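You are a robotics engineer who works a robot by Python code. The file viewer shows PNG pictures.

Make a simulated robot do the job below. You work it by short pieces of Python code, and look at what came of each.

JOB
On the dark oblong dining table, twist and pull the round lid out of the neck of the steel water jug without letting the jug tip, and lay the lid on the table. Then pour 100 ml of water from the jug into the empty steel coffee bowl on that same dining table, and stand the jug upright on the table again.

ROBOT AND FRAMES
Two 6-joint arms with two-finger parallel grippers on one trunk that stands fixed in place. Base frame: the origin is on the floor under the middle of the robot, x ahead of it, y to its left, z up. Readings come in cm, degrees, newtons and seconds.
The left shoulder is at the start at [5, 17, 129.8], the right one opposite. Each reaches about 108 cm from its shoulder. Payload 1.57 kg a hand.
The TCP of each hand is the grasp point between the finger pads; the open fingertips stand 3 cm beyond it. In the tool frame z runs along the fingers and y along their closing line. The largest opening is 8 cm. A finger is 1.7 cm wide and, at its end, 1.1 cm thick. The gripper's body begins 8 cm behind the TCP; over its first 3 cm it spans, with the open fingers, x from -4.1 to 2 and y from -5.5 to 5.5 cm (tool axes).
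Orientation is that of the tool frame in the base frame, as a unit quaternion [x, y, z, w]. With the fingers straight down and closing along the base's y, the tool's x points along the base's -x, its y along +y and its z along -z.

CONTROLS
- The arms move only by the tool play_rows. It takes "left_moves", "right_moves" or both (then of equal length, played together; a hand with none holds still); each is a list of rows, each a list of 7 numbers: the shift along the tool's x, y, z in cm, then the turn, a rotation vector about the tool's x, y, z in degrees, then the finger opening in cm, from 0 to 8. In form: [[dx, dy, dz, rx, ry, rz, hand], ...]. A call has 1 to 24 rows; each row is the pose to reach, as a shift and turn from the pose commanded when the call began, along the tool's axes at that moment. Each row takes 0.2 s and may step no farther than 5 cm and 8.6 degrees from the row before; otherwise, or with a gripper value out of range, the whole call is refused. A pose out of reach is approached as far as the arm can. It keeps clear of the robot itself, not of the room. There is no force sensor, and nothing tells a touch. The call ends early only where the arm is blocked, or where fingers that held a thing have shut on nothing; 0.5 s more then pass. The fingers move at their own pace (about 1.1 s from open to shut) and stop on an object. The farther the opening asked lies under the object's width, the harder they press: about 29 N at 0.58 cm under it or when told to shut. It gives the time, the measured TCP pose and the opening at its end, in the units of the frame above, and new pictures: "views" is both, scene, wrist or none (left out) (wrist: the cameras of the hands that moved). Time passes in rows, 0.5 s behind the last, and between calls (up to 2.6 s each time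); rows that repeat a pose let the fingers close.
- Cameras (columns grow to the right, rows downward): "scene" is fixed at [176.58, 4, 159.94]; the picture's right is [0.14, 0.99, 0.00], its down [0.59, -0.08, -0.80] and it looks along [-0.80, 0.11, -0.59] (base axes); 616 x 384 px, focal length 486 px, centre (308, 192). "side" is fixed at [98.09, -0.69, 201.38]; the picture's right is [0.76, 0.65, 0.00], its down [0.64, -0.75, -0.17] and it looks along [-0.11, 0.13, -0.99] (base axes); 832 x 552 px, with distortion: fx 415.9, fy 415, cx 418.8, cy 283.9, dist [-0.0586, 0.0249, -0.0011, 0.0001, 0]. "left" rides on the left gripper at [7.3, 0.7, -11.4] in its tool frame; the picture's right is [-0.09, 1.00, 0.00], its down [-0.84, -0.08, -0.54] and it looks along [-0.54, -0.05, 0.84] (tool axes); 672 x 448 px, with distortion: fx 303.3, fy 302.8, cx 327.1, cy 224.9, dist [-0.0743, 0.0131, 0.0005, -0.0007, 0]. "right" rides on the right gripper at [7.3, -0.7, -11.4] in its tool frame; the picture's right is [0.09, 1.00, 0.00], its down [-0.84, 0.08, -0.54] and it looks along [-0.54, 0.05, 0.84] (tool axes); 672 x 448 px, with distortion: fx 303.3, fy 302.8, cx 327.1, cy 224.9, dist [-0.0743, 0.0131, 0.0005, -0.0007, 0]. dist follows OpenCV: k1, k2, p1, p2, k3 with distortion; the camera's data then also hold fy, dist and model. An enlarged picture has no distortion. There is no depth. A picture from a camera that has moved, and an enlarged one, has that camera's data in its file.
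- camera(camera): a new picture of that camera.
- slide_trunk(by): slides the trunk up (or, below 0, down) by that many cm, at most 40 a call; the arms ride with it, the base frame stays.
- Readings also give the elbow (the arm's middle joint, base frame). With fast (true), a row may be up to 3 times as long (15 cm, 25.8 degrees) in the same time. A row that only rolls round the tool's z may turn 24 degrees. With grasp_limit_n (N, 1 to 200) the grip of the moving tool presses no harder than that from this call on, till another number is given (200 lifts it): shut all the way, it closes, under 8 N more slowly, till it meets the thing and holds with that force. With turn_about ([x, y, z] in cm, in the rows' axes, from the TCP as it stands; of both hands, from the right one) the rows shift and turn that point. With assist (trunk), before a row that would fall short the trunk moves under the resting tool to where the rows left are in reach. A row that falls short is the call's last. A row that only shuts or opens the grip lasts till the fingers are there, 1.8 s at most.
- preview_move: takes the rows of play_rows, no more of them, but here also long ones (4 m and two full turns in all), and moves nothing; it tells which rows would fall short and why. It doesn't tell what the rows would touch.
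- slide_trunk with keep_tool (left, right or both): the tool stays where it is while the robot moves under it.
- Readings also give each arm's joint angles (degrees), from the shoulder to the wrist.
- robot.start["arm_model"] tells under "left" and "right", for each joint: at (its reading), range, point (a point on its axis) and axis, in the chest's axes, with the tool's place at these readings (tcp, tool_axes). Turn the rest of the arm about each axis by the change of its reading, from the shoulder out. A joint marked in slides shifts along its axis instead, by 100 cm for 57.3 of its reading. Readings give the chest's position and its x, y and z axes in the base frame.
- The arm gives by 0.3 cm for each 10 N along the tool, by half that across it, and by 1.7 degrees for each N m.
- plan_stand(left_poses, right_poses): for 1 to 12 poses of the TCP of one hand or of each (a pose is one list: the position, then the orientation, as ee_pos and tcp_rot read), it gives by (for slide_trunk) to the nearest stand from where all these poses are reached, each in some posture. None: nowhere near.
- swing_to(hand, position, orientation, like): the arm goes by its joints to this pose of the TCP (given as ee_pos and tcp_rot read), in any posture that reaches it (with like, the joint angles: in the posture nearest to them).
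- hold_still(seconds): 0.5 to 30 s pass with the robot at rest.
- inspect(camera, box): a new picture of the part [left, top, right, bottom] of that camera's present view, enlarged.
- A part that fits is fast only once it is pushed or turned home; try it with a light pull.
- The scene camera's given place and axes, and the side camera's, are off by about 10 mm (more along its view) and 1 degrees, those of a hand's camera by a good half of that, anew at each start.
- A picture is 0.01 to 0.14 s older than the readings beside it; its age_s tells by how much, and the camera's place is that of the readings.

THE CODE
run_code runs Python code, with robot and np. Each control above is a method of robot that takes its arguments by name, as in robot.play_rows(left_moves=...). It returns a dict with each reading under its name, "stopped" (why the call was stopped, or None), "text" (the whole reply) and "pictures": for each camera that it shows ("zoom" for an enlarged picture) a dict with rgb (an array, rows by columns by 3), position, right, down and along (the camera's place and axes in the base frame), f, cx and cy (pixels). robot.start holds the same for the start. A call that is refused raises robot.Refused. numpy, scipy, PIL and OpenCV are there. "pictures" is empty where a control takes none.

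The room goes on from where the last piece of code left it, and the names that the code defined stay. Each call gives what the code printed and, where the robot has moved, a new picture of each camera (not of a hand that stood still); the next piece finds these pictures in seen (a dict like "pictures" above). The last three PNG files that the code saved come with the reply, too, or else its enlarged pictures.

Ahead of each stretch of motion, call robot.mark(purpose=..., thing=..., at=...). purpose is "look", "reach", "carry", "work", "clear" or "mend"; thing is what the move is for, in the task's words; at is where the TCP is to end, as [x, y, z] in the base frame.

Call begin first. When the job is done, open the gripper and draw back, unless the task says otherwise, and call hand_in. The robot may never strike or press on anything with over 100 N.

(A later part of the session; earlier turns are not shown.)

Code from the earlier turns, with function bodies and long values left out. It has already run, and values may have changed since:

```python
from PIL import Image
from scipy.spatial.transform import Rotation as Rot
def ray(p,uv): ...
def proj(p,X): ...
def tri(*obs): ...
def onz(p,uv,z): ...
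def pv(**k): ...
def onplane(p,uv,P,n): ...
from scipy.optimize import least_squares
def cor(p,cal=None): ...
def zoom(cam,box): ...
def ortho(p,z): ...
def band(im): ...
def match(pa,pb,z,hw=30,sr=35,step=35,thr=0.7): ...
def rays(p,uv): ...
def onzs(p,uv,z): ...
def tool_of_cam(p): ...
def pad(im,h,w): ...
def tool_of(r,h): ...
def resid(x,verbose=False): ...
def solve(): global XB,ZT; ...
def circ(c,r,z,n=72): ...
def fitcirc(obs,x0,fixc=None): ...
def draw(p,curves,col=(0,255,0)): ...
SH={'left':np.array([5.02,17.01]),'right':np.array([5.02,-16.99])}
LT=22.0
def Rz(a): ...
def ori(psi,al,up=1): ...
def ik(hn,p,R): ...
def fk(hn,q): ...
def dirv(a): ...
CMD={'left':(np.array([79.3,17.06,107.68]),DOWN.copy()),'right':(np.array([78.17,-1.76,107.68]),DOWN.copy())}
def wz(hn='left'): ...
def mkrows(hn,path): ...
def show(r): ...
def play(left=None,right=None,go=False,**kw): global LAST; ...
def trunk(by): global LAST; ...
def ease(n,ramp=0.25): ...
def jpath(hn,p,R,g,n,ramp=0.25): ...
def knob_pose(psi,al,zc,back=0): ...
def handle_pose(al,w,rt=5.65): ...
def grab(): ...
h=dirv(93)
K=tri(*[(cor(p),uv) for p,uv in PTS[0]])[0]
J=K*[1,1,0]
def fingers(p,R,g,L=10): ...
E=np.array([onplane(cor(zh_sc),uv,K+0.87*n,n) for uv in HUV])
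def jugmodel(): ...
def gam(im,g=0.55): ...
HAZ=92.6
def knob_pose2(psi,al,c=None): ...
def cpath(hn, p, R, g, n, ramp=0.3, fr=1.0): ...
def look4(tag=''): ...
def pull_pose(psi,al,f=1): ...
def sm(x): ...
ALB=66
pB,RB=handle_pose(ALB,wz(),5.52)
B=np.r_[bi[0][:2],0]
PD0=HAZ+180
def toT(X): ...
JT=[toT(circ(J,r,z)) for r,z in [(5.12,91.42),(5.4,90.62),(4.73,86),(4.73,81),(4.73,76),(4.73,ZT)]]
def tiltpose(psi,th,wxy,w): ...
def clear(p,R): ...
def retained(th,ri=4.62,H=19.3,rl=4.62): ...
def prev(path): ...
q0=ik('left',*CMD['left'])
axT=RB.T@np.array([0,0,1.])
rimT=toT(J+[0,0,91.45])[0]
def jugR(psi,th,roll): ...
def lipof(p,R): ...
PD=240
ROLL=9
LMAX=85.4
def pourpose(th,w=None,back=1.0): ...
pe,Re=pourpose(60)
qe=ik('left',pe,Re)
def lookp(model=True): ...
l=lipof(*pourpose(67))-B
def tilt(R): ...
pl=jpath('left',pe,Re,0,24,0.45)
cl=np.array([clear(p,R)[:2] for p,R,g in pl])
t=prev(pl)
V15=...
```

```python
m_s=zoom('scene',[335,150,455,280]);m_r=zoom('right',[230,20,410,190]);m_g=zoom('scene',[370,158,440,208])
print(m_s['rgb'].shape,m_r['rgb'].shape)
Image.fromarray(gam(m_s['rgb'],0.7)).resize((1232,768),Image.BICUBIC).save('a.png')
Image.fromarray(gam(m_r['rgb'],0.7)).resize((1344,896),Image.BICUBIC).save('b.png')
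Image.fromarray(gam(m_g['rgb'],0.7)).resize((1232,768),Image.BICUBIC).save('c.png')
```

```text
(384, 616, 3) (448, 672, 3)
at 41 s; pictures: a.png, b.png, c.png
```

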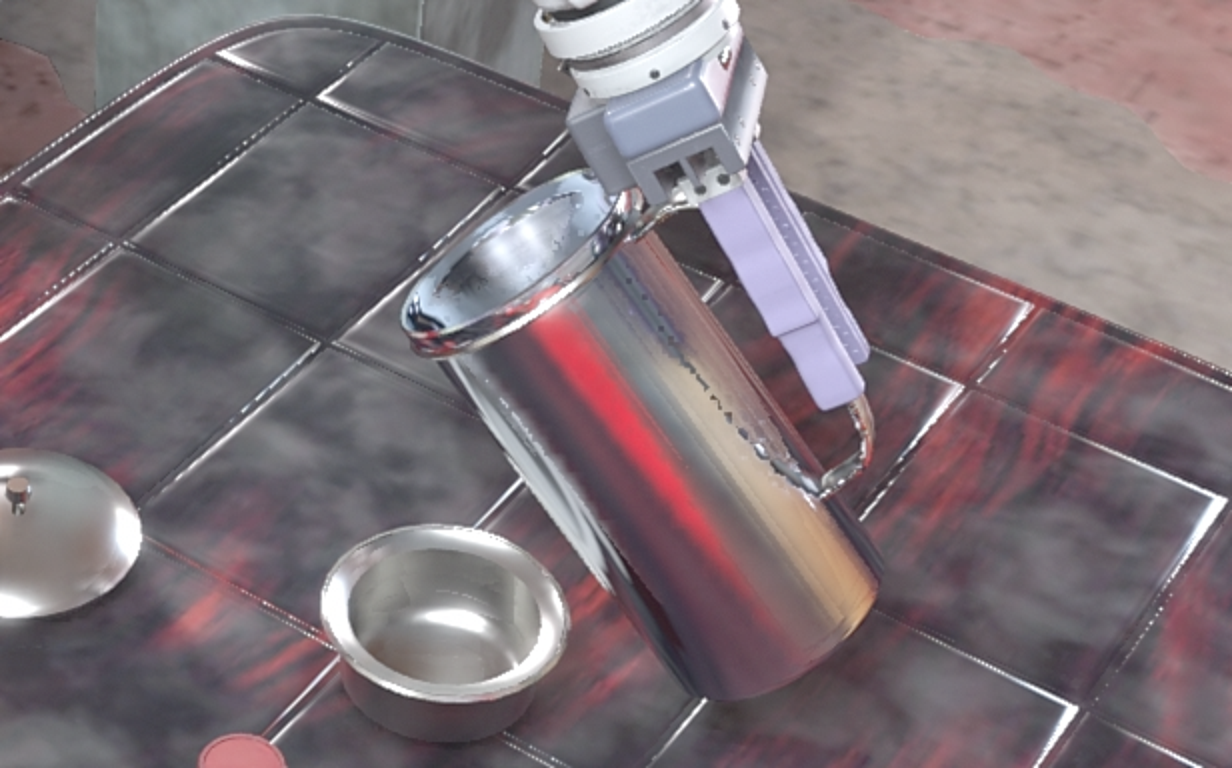

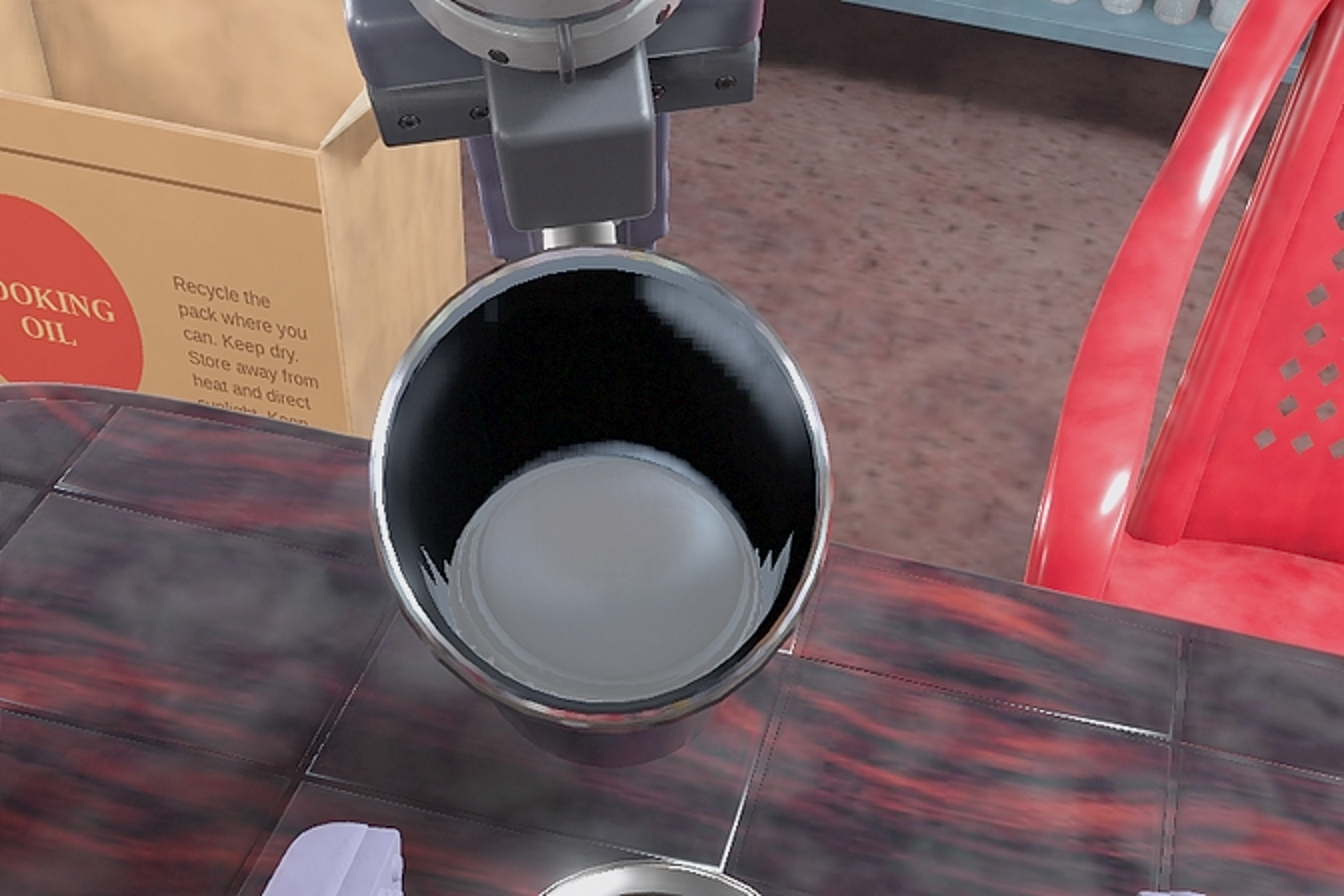

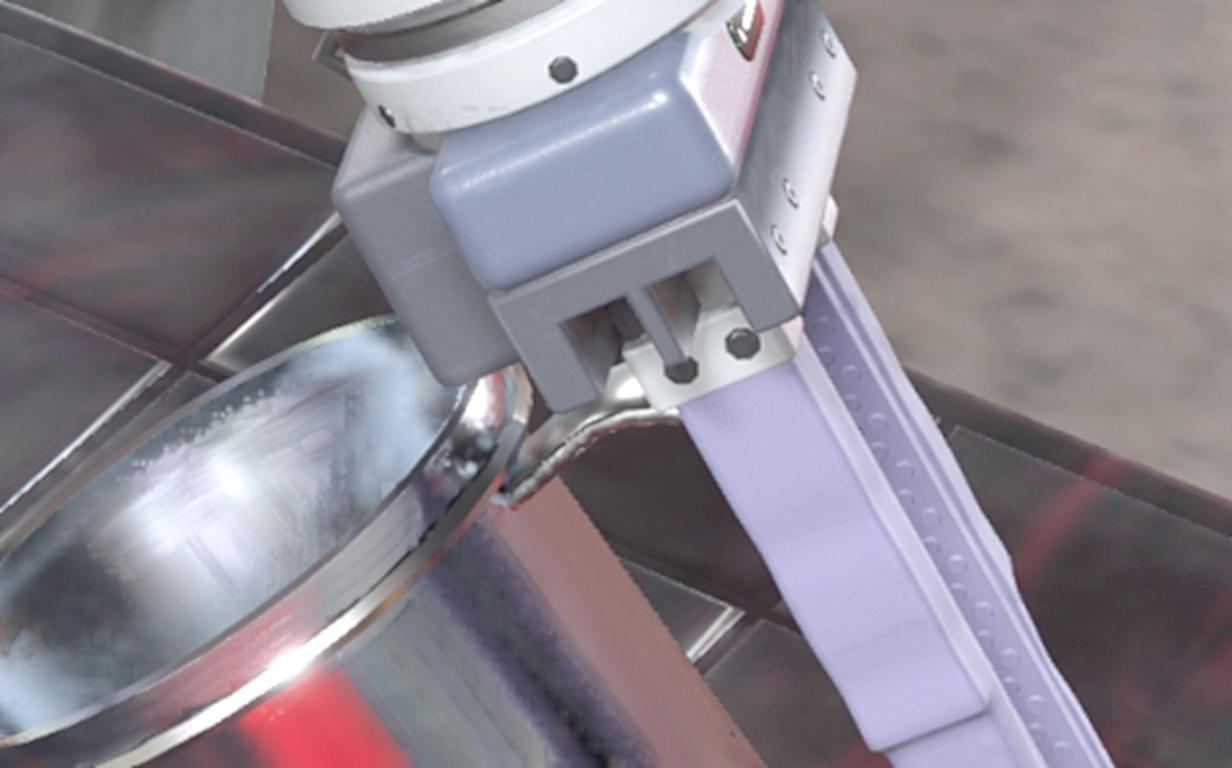

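```python
HJ=91.42-ZT
def jcirc(c,a,r,dz,n=240):
    u=np.cross(a,[0,0,1.]);u/=np.linalg.norm(u);v=np.cross(a,u);t=np.linspace(0,2*np.pi,n)
    return c+dz*a+r*(np.outer(np.cos(t),u)+np.outer(np.sin(t),v))
def axis(th,ps):return np.sin(np.radians(th))*dirv(ps)+[0,0,np.cos(np.radians(th))]
def fitjug(obs,x0):
    def f(x):
        o=[];a=axis(x[3],x[4])
        for p,r,dz,uv in obs:
            X=jcirc(x[:3],a,r,dz,1500);oo,d=rays(cor(p),uv)
            o+=[np.linalg.norm(np.cross(X-oo,di),axis=1).min() for di in d]
        return np.array(o)
    s=least_squares(f,x0,diff_step=1e-3,x_scale=[1,1,1,5,5]);return s.x,s.fun
p,R=CMD['left']
obs=[(m_r,5.1,0,np.array([(590,251),(377,470),(824,490),(605,712),(435,330),(760,325),(440,640),(770,635)])/2),
     (m_s,5.1,0,np.array([(408,315),(470,238),(580,173),(560,277),(480,325)])/2),
     (m_s,4.65,-HJ+0.15,np.array([(715,700),(790,682),(850,632),(880,580)])/2),(m_r,4.65,-HJ+0.15,np.array([(615,768)])/2),
     (V15[3],5.1,0,[(286,285),(380,383),(470,290),(321,205)])]
x,e=fitjug(obs,np.r_[p+R@rimT+[-1,-1,2],40,240]);print(x,e.round(2))
a=axis(x[3],x[4]);pm,Rm=tool_of(LAST,'left')
aT=Rm.T@a;cT=Rm.T@(x[:3]-pm);print('axis in tool',aT,'was',axT,'turned',np.degrees(np.arccos(aT@axT)),'rim centre in tool',cT,'was',rimT)
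hT=np.array([1.,0,0])-aT[0]*aT;hT/=np.linalg.norm(hT)
print('rim at handle',cT+5.1*hT)
for r_,z_ in[(6.5,90.3),(7.6,90.0),(8.3,89.2),(8.6,87),(8.45,83.2),(8.25,81),(8,79.4)]:print(r_,z_,'now',cT+r_*hT+(z_-91.42)*aT,'was',toT(J+r_*dirv(HAZ)+[0,0,z_])[0])
print('bottom clearance',jcirc(x[:3],a,4.7,-HJ)[:,2].min()-ZT)
```

```text
[ 91.288  33.433  93.857  40.462 238.043] [0.03 0.06 0.1  0.01 0.07 0.09 0.09 0.1  0.02 0.11 0.01 0.06 0.04 0.03 0.   0.16 0.12 0.1  0.02 0.06 0.09 0.3 ]
axis in tool [-0.073  0.034 -0.997] was [-0.407 -0.    -0.914] turned 19.88456421782234 rim centre in tool [-9.071 -0.388 -6.836] was [-9.212 -0.    -4.119]
rim at handle [-3.985 -0.375 -7.21 ]
6.5 90.3 now [-2.506 -0.41  -6.196] was [-2.806 -0.    -5.712]
7.6 90.0 now [-1.387 -0.417 -5.978] was [-1.679 -0.    -5.885]
8.3 89.2 now [-0.63  -0.443 -5.232] was [-0.714  0.    -5.439]
8.6 87 now [-0.17  -0.518 -3.061] was [ 0.455 -0.    -3.551]
8.45 83.2 now [-0.04  -0.65   0.737] was [ 1.863 -0.    -0.019]
8.25 81 now [-0.079 -0.726  2.945] was [2.575 0.    2.072]
8 79.4 now [-0.21  -0.782  4.558] was [ 2.998 -0.     3.636]
bottom clearance 4.050752898808497
at 41 s; pictures: none, as the robot has not moved
```

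```python
PV=np.array([-1.0,0,-5.7])
def inhand(phi,sl=np.zeros(3)):
    Q=Rot.from_euler('y',-phi,degrees=True).as_matrix();return Q@(rimT-PV)+PV+sl,Q@axT
print(inhand(20),inhand(35))
def lipof2(p,R,ih):
    a=R@ih[1];d=np.array([0,0,-1.])+a[2]*a
    return p+R@ih[0]+5.15*d/np.linalg.norm(d)
def pose2(pitch,ih,back=1.0,w=None):
    w=wz() if w is None else w
    R=ori(PD,pitch,-1);d=lipof2(LT*R[:,2],R,ih);x=(B-back*dirv(PD)-d)[:2]-SH['left']
    x*=min(1,85.4/np.linalg.norm(x))
    return np.r_[SH['left']+x,w]+LT*R[:,2],R
def rep(p,R,ih):
    a=R@ih[1];c=p+R@ih[0];l=lipof2(p,R,ih)-B
    X=np.vstack([jcirc(c,a,r,dz,60) for r,dz in[(5.15,0),(5.4,-0.8)]+[(4.73,-d) for d in np.linspace(2,HJ,12)]]);rr=np.hypot(*(X[:,:2]-B[:2]).T)
    return dict(tilt=round(float(np.degrees(np.arccos(a[2]))),1),along=round(float(l@dirv(PD)),2),side=round(float(l@dirv(PD+90)),2),z=round(float(l[2]),2),table=round(float(X[:,2].min()-ZT),2),bowl=round(float(np.hypot(np.maximum(rr-5.3,0),np.maximum(X[:,2]-76.5,0)).min()),2))
for pitch,phi in[(146,20),(146,35),(161,35),(170,35)]:
    p,R=pose2(pitch,inhand(phi));print(pitch,phi,rep(p,R,inhand(phi)),ik('left',p,R))
pe,Re=pose2(145,inhand(20));print(rep(pe,Re,inhand(35)))
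pl=jpath('left',pe,Re,0,14,0.45);t=prev(pl);print(t)
if 'every row' in t:
    robot.mark(purpose='work',thing='the steel water jug: tilt it over the coffee bowl',at=[float(v) for v in pe])
    r16=play(pl,go=True)
def lookj(ihs):
    a=zoom('right',[230,0,410,200]);b=zoom('scene',[325,140,465,280]);c=zoom('left',[220,60,440,380]);d=zoom('side',[440,190,540,290])
    p,R=tool_of(LAST,'left');ims=[]
    for v in(a,c,b,d):
        q=dict(v);q['rgb']=gam(v['rgb'],0.7)
        for ih,col in zip(ihs,[(0,255,0),(255,255,0)]):
            cc,aa=p+R@ih[0],R@ih[1]
            if v is not c:q['rgb']=draw(q,[jcirc(cc,aa,5.1,0),jcirc(cc,aa,4.65,-HJ+0.15)],col)
        ims.append(q['rgb'])
    Image.fromarray(np.hstack(ims[:2])).save('a.png');Image.fromarray(np.hstack([pad(ims[2],550,616),ims[3]])).save('b.png')
    return a,b,c,d
V16=lookj([inhand(35),inhand(20)])
```

```text
(array([-9.257, -0.   , -7.023]), array([-0.07 , -0.   , -0.998])) (array([-8.634, -0.   , -9.115]), array([ 0.191, -0.   , -0.982]))
146 20 {'tilt': 60.0, 'along': -0.24, 'side': -0.99, 'z': 90.99, 'table': 9.68, 'bowl': 10.46} [  7.625  85.4    49.581  59.594 113.317 111.5  ]
146 35 {'tilt': 45.0, 'along': 0.74, 'side': -2.15, 'z': 93.5, 'table': 8.08, 'bowl': 8.29} [  8.887  85.4    49.089  58.637 114.276 111.5  ]
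161 35 {'tilt': 60.0, 'along': -1.0, 'side': -0.0, 'z': 94.68, 'table': 13.38, 'bowl': 14.02} [  6.491  85.362  66.815  55.785 103.541 111.5  ]
170 35 {'tilt': 69.0, 'along': -1.0, 'side': 0.0, 'z': 95.95, 'table': 17.44, 'bowl': 17.05} [  5.092  83.872  77.839  55.517  96.956 111.5  ]
{'tilt': 44.0, 'along': 2.31, 'side': -1.16, 'z': 93.46, 'table': 7.81, 'bowl': 6.78}
every row is in reach
t 44.1 stopped None chest [0.21, 0.12, 111.61]
left [98.82 44.24 98.83] err [ 0.182  0.015 -0.051] roterr [ 0.186 -0.447 -0.134] w 1.7 [7.7, 0.0, 13.6, 12.3, -48.8, -59.5, -113.5]
right [ 81.    13.43 102.85] err [-0.05  -0.213 -0.054] roterr [-0.005 -0.025 -0.164] w 8.0 [-12.1, 0.0, 6.6, 8.1, 58.1, -47.6, 112.7]
at 44 s; pictures: scene, left, side, a.png, b.png
```

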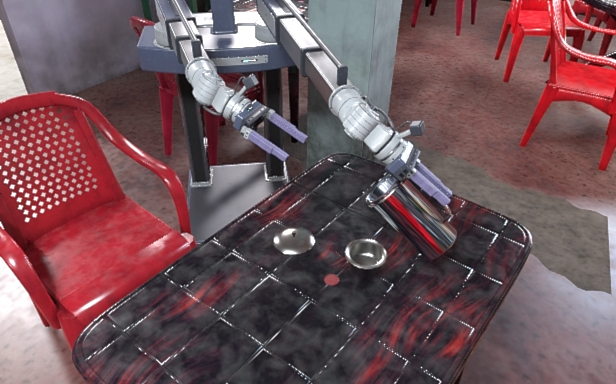

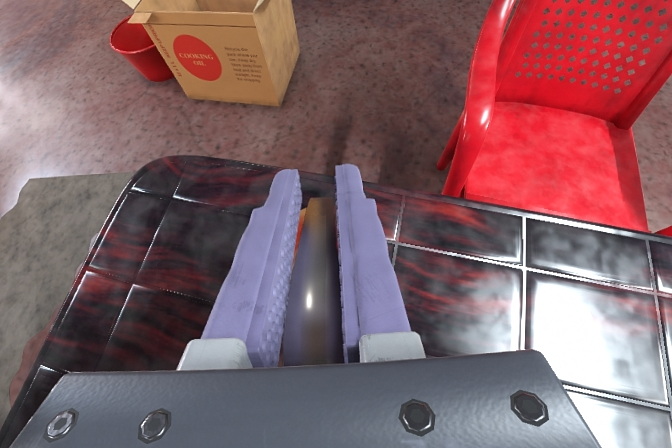

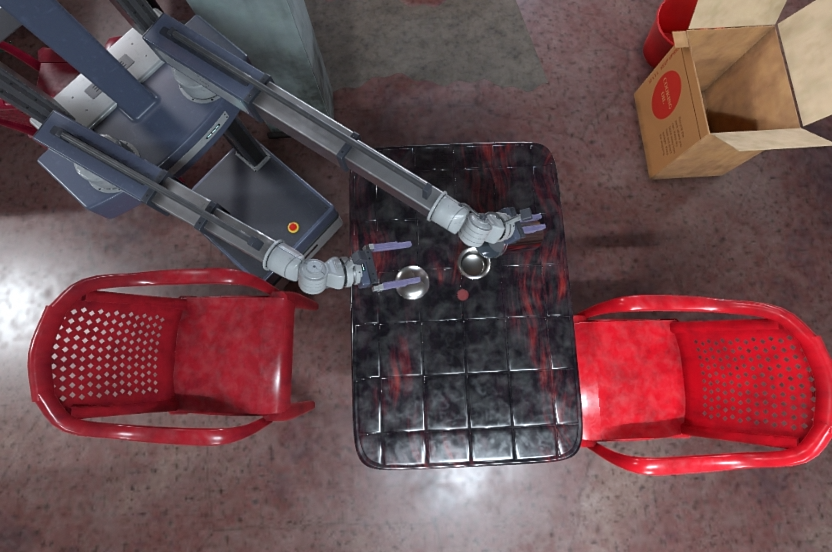

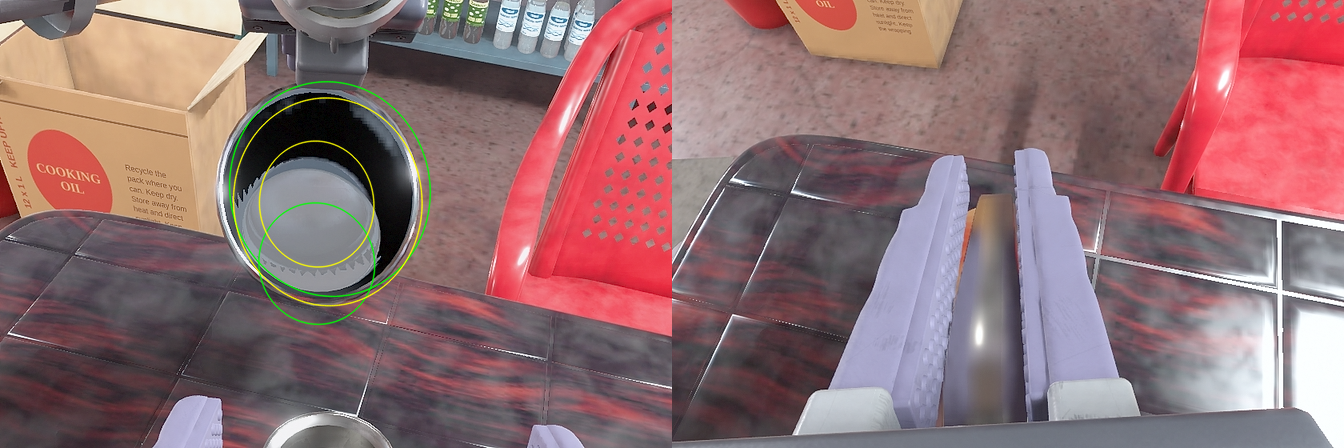

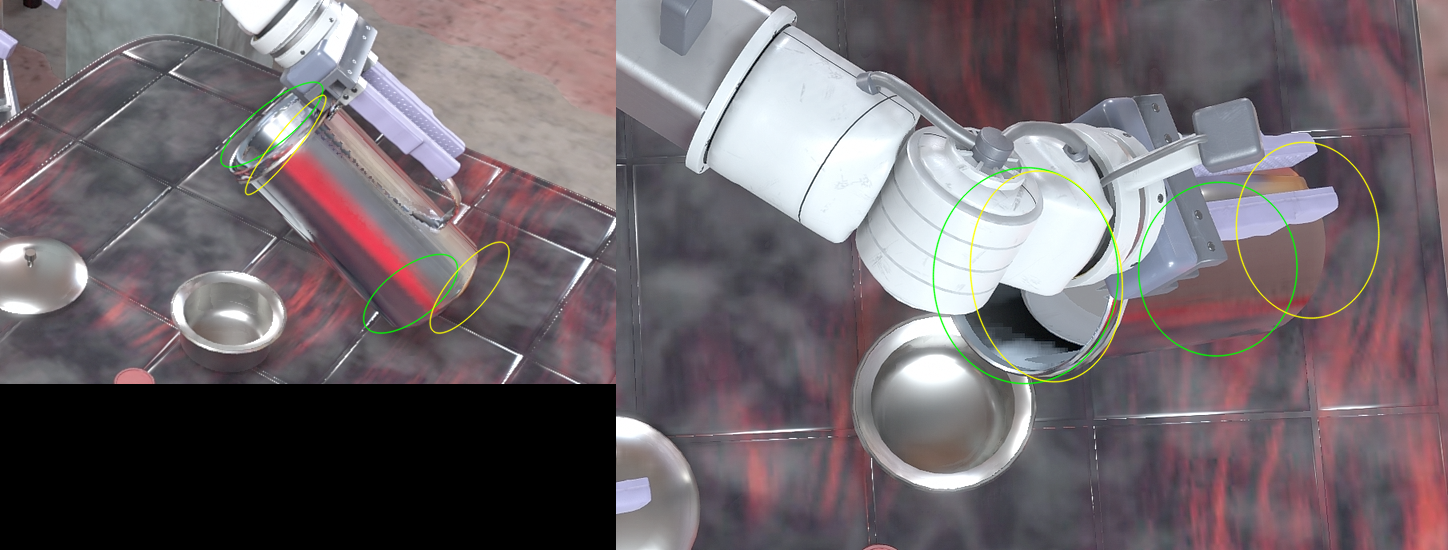

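```python
def big(bs,br):
    a=zoom('scene',bs);b=zoom('right',br)
    Image.fromarray(gam(a['rgb'],0.7)).resize((1232,768),Image.BICUBIC).save('a.png')
    Image.fromarray(gam(b['rgb'],0.7)).resize((1344,896),Image.BICUBIC).save('b.png')
    return a,b
n_s,n_r=big([345,160,470,270],[245,15,385,150])
```

```text
at 44 s; pictures: a.png, b.png
```

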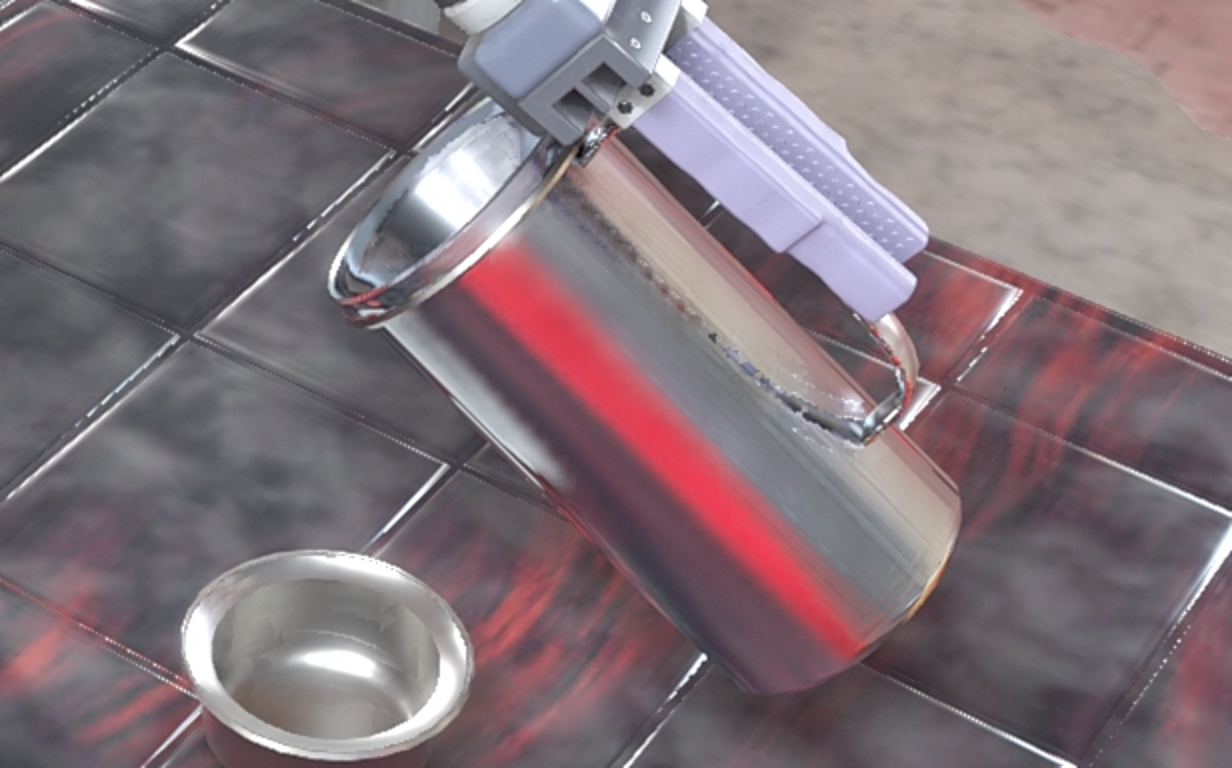

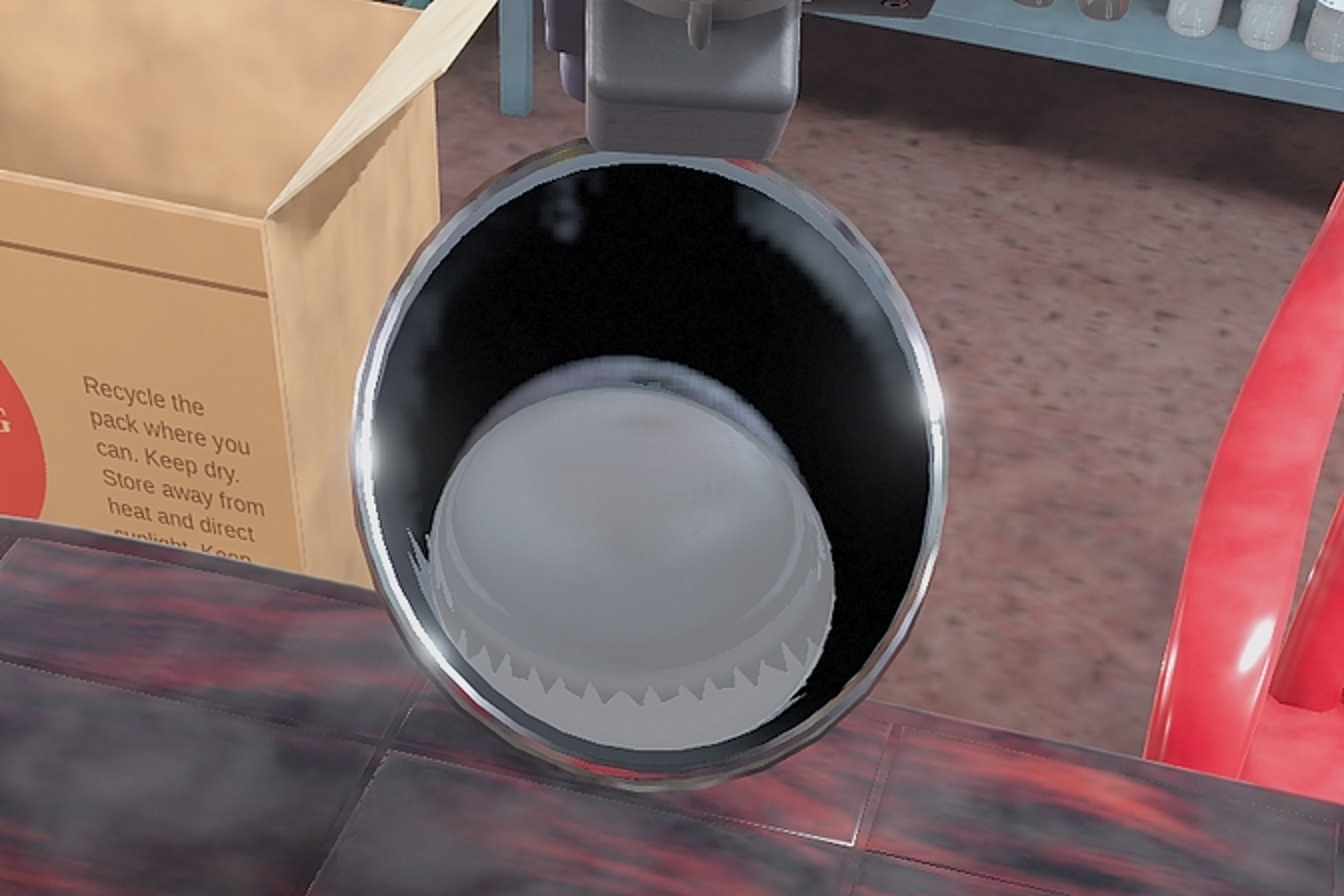

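```python
obs=[(n_r,5.1,0,np.array([(367,450),(936,450),(650,777),(455,222),(850,230),(455,685),(845,695),(560,160)])/2),
     (n_s,5.1,0,np.array([(333,285),(390,190),(470,112),(480,213),(400,280)])/2),
     (n_s,4.65,-HJ+0.15,np.array([(770,694),(850,667),(920,605),(960,515)])/2),
     (V16[3],5.1,0,[(345,330),(420,373),(485,340)])]
x,e=fitjug(obs,np.r_[x[:3]+[0,0,2],50,240]);print(x,e.round(2))
def inhand_fit(x):
    a=axis(x[3],x[4]);pm,Rm=tool_of(LAST,'left');aT=Rm.T@a;cT=Rm.T@(x[:3]-pm)
    phi=24+np.degrees(np.arctan2(aT[0],-aT[2]));print('in tool',cT,aT,'phi',phi,'model',inhand(phi)[0])
    pc,Rc=CMD['left'];return Rc.T@(x[:3]-pc),Rc.T@a
IH=inhand_fit(x);print(rep(*CMD['left'],IH))
def waterlevel(p,uv,x,ri=4.62):
    a=axis(x[3],x[4])
    s=least_squares(lambda z:np.linalg.norm(np.cross(onzs(cor(p),uv,z[0])-x[:3],a),axis=1)-ri,[x[2]-7]);z=s.x[0]
    return z,np.pi*ri**2*(HJ-0.2-(x[2]-z)/a[2]),s.fun.round(2)
print(waterlevel(n_r,np.array([(620,387),(835,590),(428,570),(650,750),(770,450),(480,440),(790,700)])/2,x))
for pitch in(150,155,158,161,164):
    p,R=pose2(pitch,IH);print(pitch,rep(p,R,IH),ik('left',p,R))
```

```text
[ 92.368  34.154  96.354  49.719 240.472] [0.06 0.13 0.04 0.   0.03 0.04 0.1  0.05 0.   0.06 0.03 0.15 0.04 0.04 0.03 0.02 0.04 0.02 0.02 0.3 ]
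in tool [-8.83  -0.529 -8.44 ] [ 0.099  0.011 -0.995] phi 29.665554909289707 model [-8.918 -0.    -8.39 ]
{'tilt': 49.7, 'along': 1.37, 'side': -1.53, 'z': 92.43, 'table': 8.22, 'bowl': 8.35}
(np.float64(89.86460626104422), np.float64(621.0408307898548), array([ 0.06, -0.08,  0.03, -0.19, -0.07,  0.01, -0.07]))
150 {'tilt': 54.7, 'along': 0.01, 'side': -1.31, 'z': 92.75, 'table': 9.91, 'bowl': 10.67} [  7.568  85.4    53.93   58.128 111.037 111.5  ]
155 {'tilt': 59.7, 'along': -0.6, 'side': -0.54, 'z': 93.21, 'table': 11.82, 'bowl': 12.5} [  6.713  85.4    59.814  57.194 107.493 111.5  ]
158 {'tilt': 62.7, 'along': -0.93, 'side': -0.09, 'z': 93.55, 'table': 13.07, 'bowl': 13.58} [  6.203  85.4    63.403  56.795 105.334 111.5  ]
161 {'tilt': 65.7, 'along': -1.0, 'side': 0.0, 'z': 93.95, 'table': 14.39, 'bowl': 14.56} [  5.696  84.971  67.024  56.517 103.165 111.5  ]
164 {'tilt': 68.7, 'along': -1.0, 'side': -0.0, 'z': 94.39, 'table': 15.78, 'bowl': 15.54} [  5.195  84.446  70.665  56.356 101.001 111.5  ]
at 44 s; pictures: none, as the robot has not moved
```

```python
pe,Re=pose2(155,IH);pl=jpath('left',pe,Re,0,10,0.45);t=prev(pl);print(t)
if 'every row' in t:
    robot.mark(purpose='work',thing='the steel water jug: tilt it over the coffee bowl',at=[float(v) for v in pe-[0,0,10.5]])
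    r17=play(pl,go=True)
l17=zoom('left',[220,60,440,380]);s17=zoom('side',[440,190,540,290])
o_s,o_r=big([345,160,480,270],[245,15,385,150])
Image.fromarray(gam(np.hstack([V16[2]['rgb'][120:,180:480],l17['rgb'][120:,180:480]]),0.6)).resize((1200,656),Image.BICUBIC).save('c.png')
```

```text
every row is in reach
t 46.6 stopped None chest [0.21, 0.11, 111.61]
left [ 99.9   44.18 102.05] err [ 0.096 -0.081 -0.152] roterr [ 0.054 -0.256  0.007] w 1.7 [6.6, 0.0, 13.6, 12.3, -60.1, -57.1, -107.0]
right [ 80.99  13.43 102.85] err [-0.06  -0.213 -0.054] roterr [-0.005 -0.025 -0.164] w 8.0 [-12.1, 0.0, 6.6, 8.1, 58.1, -47.6, 112.7]
at 47 s; pictures: scene, left, side, a.png, b.png, c.png
```

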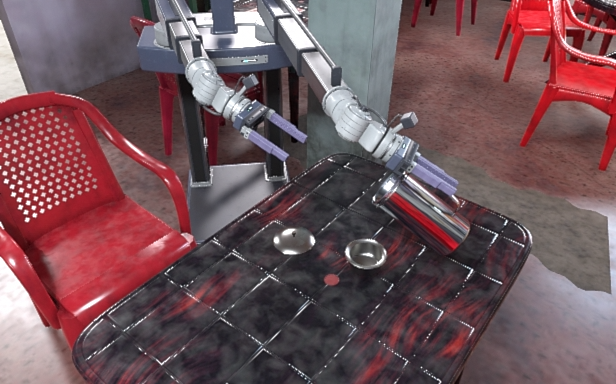

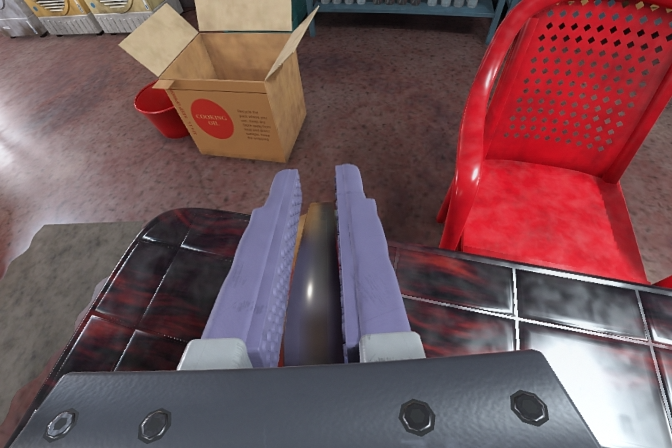

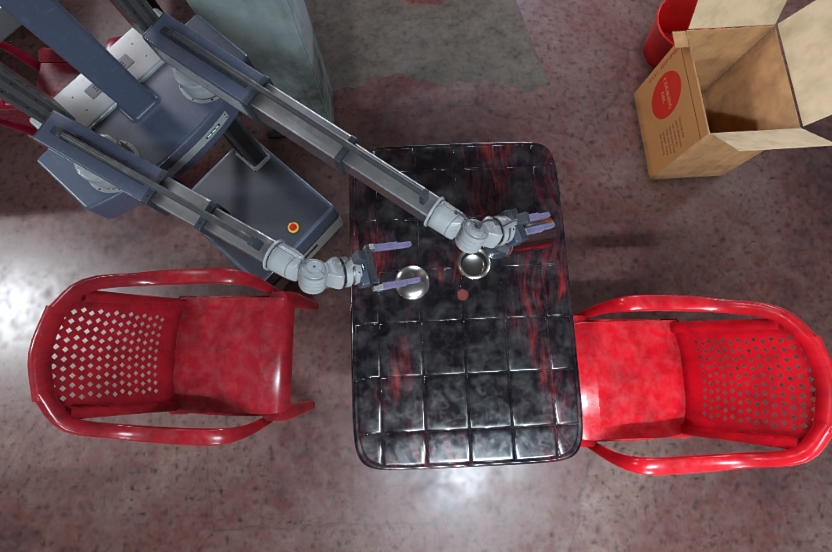

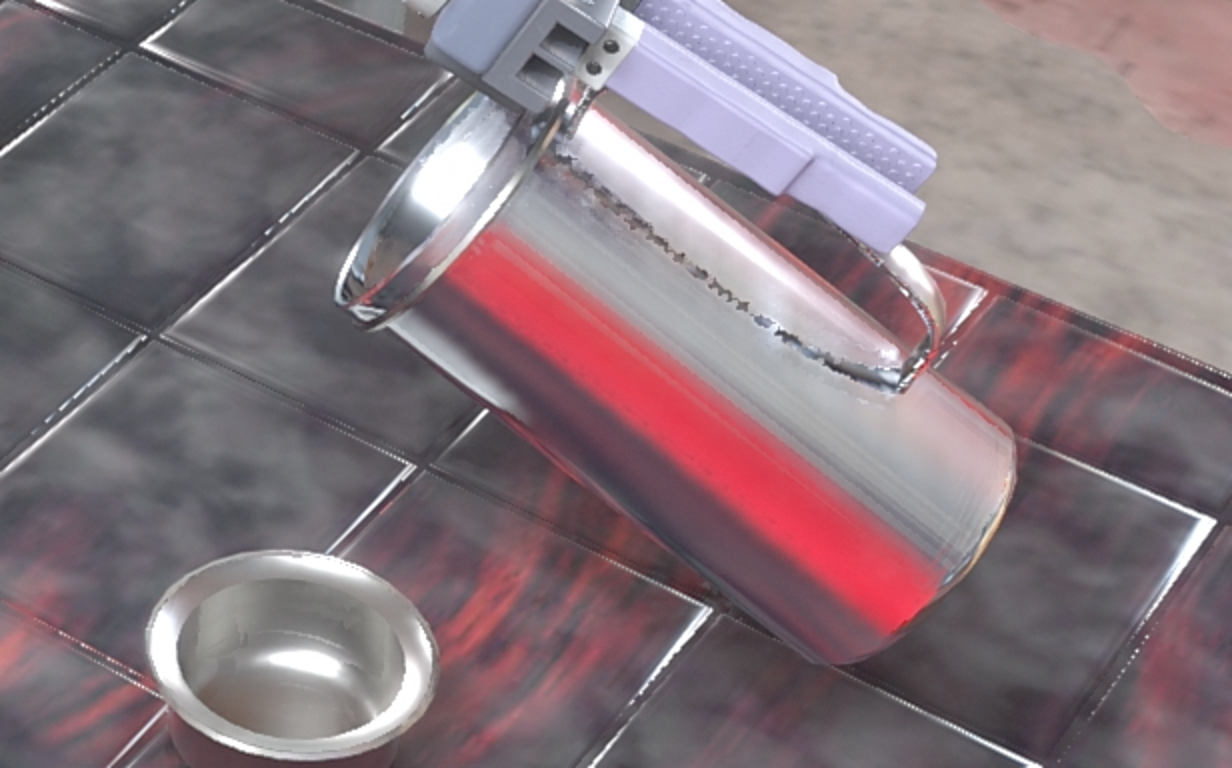

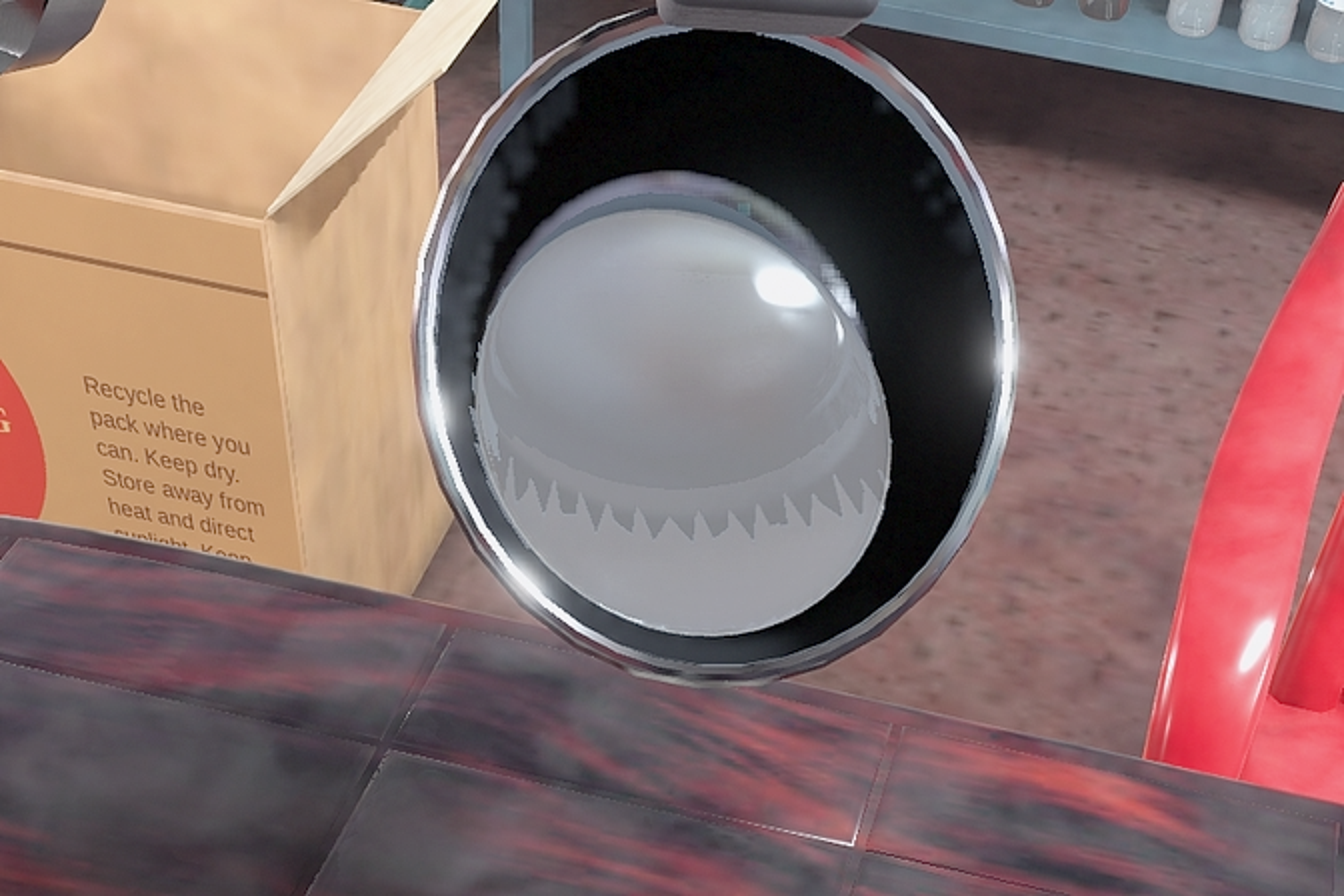

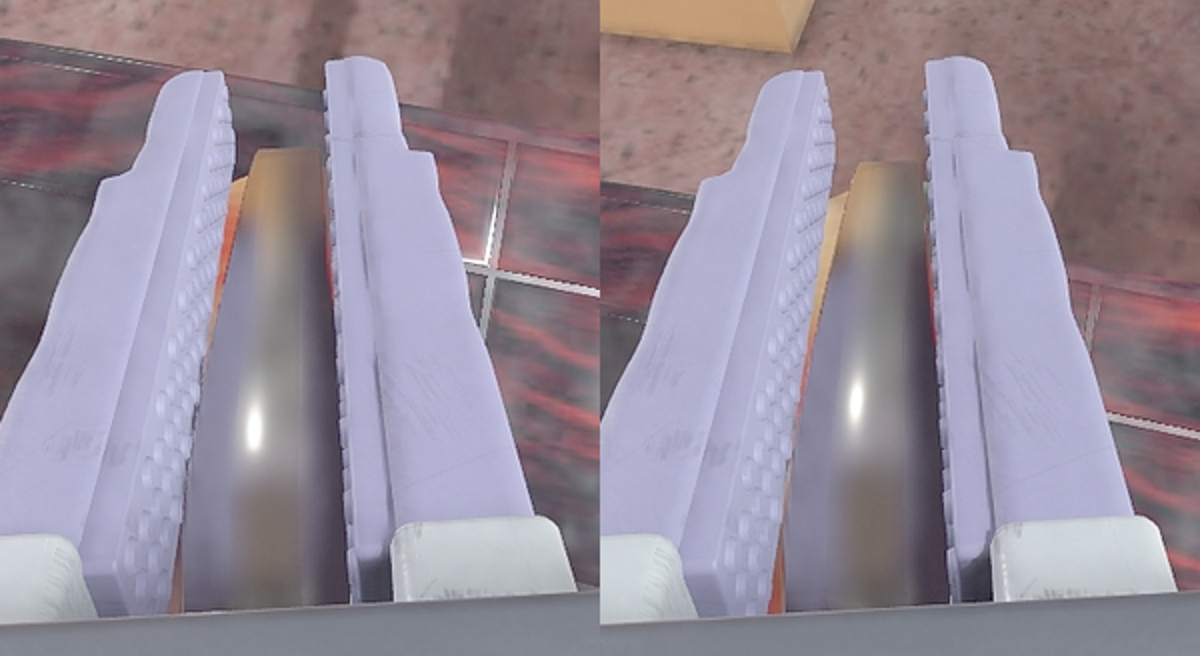

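```python
obs=[(o_r,5.1,0,np.array([(429,330),(1005,340),(710,670),(505,115),(925,105),(515,570),(915,590),(620,32)])/2),
     (o_s,5.1,0,np.array([(339,295),(385,200),(465,102),(465,205),(400,278)])/2),
     (o_s,4.65,-HJ+0.15,np.array([(835,665),(900,633),(975,562),(1016,465)])/2)]
x17,e=fitjug(obs,np.r_[x[:3]+[0,0,1],58,240]);print(x17,e.round(2))
IH17=inhand_fit(x17);print(rep(*CMD['left'],IH17))
HP=np.c_[(E-K)@h,E[:,2]];print(HP.T)
for nm,ih in(('50deg',IH),('58deg',IH17)):
    cT,aT=ih;hT=np.array([1.,0.06,0]);hT-=(hT@aT)*aT;hT/=np.linalg.norm(hT)
    Q=np.array([cT+r_*hT+(z_-91.42)*aT for r_,z_ in HP]);print(nm);print(Q[:,[0,2]].T.round(2))
g1=zoom('left',[235,270,395,375]);g2=zoom('side',[510,200,570,245])
Image.fromarray(gam(g1['rgb'],0.6)).resize((1344,896),Image.BICUBIC).save('a.png');Image.fromarray(g2['rgb']).save('b.png')
```

```text
[ 93.861  34.551  97.761  57.435 241.302] [0.05 0.12 0.07 0.04 0.05 0.08 0.03 0.06 0.04 0.01 0.05 0.08 0.08 0.04 0.04 0.08 0.  ]
in tool [-8.661 -0.431 -8.509] [ 0.135  0.021 -0.991] phi 31.74297325774624 model [-8.815 -0.    -8.676]
{'tilt': 57.4, 'along': -0.28, 'side': -0.4, 'z': 93.42, 'table': 11.36, 'bowl': 11.99}
[[ 5.657  6.209  6.962  7.722  8.277  8.59   8.709  8.652  8.549  8.401  8.134  7.817  7.201  6.237  5.195]
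 [90.033 90.248 90.259 89.993 89.472 88.649 86.995 85.096 83.171 81.22  79.403 78.381 77.542 77.206 77.085]]
50deg
[[-3.38 -2.81 -2.06 -1.33 -0.82 -0.59 -0.62 -0.85 -1.13 -1.46 -1.89 -2.3  -2.99 -3.98 -5.03]
 [-6.36 -6.52 -6.46 -6.13 -5.56 -4.71 -3.05 -1.17  0.74  2.67  4.45  5.44  6.22  6.47  6.49]]
58deg
[[-3.42 -2.85 -2.1  -1.38 -0.9  -0.7  -0.8  -1.11 -1.46 -1.87 -2.37 -2.82 -3.54 -4.54 -5.58]
 [-6.31 -6.45 -6.36 -6.   -5.41 -4.55 -2.9  -1.02  0.87  2.79  4.55  5.52  6.27  6.48  6.46]]
at 47 s; pictures: a.png, b.png
```

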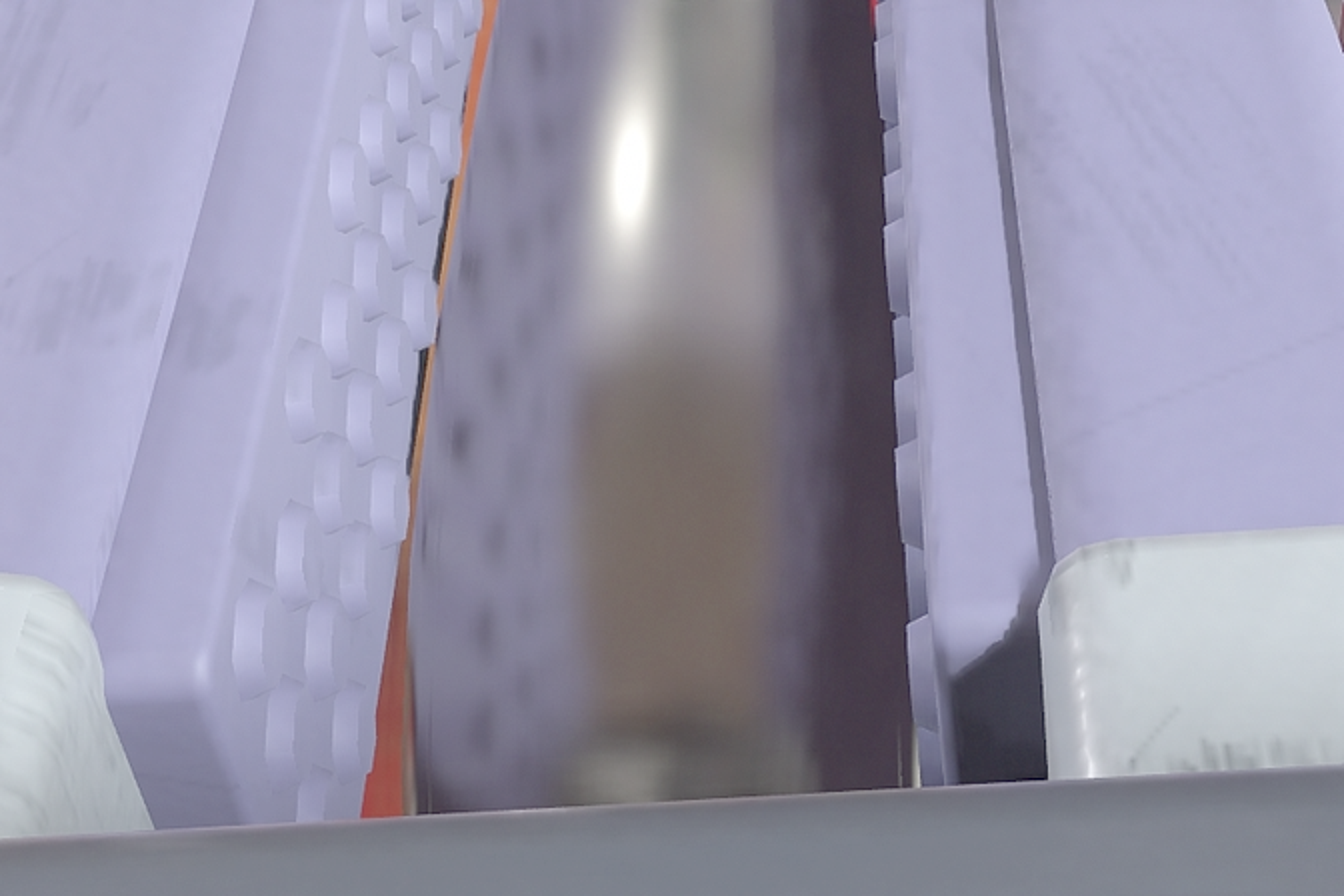

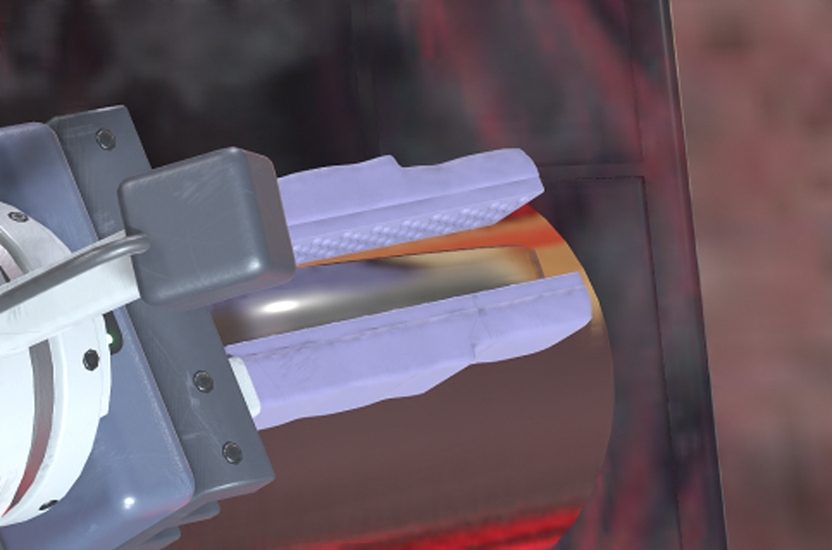

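```python
def wpose(yaw,L,psi,pitch):
    R=ori(psi,pitch,-1);return np.r_[SH['left'],wz()]+L*dirv(yaw)+LT*R[:,2],R
pe,Re=wpose(17,84.5,245,115)
pl=jpath('left',pe,Re,0,15,0.35)
def pitch_of(R):return np.degrees(np.arctan2(-R[2,2],-R[2,0]))
ok=True
for thh in(0,25,36):
    c=[rep(p,R,inhand(min(31.7,pitch_of(R)-66-thh))) for p,R,g in pl];m=(min(a['table'] for a in c),min(a['bowl'] for a in c));print(thh,m,c[-1]);ok&=min(m)>1.5
t=prev(pl);print(t,mkrows('left',pl)[1])
if ok and 'every row' in t:
    robot.mark(purpose='mend',thing='the steel water jug: it pivoted in the fingers, so stand it down and grip the handle lower',at=[75.6,52.2,84.0])
    r18=play(pl,go=True)
    V18=lookj([inhand(20),inhand(31)])
```

```text
0 (3.73, 4.16) {'tilt': 17.3, 'along': 2.01, 'side': -10.36, 'z': 94.16, 'table': 3.75, 'bowl': 4.16}
25 (2.99, 5.14) {'tilt': 25.0, 'along': 1.6, 'side': -10.4, 'z': 92.4, 'table': 2.99, 'bowl': 5.63}
36 (2.58, 6.67) {'tilt': 36.0, 'along': 0.63, 'side': -10.48, 'z': 90.02, 'table': 2.58, 'bowl': 7.58}
every row is in reach [1.865 4.197]
t 49.8 stopped None chest [0.19, 0.14, 111.61]
left [89.95 50.09 91.42] err [ 0.193 -0.052 -0.141] roterr [ 0.473 -0.199  0.136] w 1.7 [16.8, 0.0, 13.3, 12.1, -19.7, -73.2, -128.8]
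right [ 80.99  13.45 102.86] err [-0.06  -0.193 -0.044] roterr [-0.005 -0.025 -0.164] w 8.0 [-12.1, 0.0, 6.6, 8.1, 58.1, -47.6, 112.7]
at 50 s; pictures: scene, left, side, a.png, b.png
```

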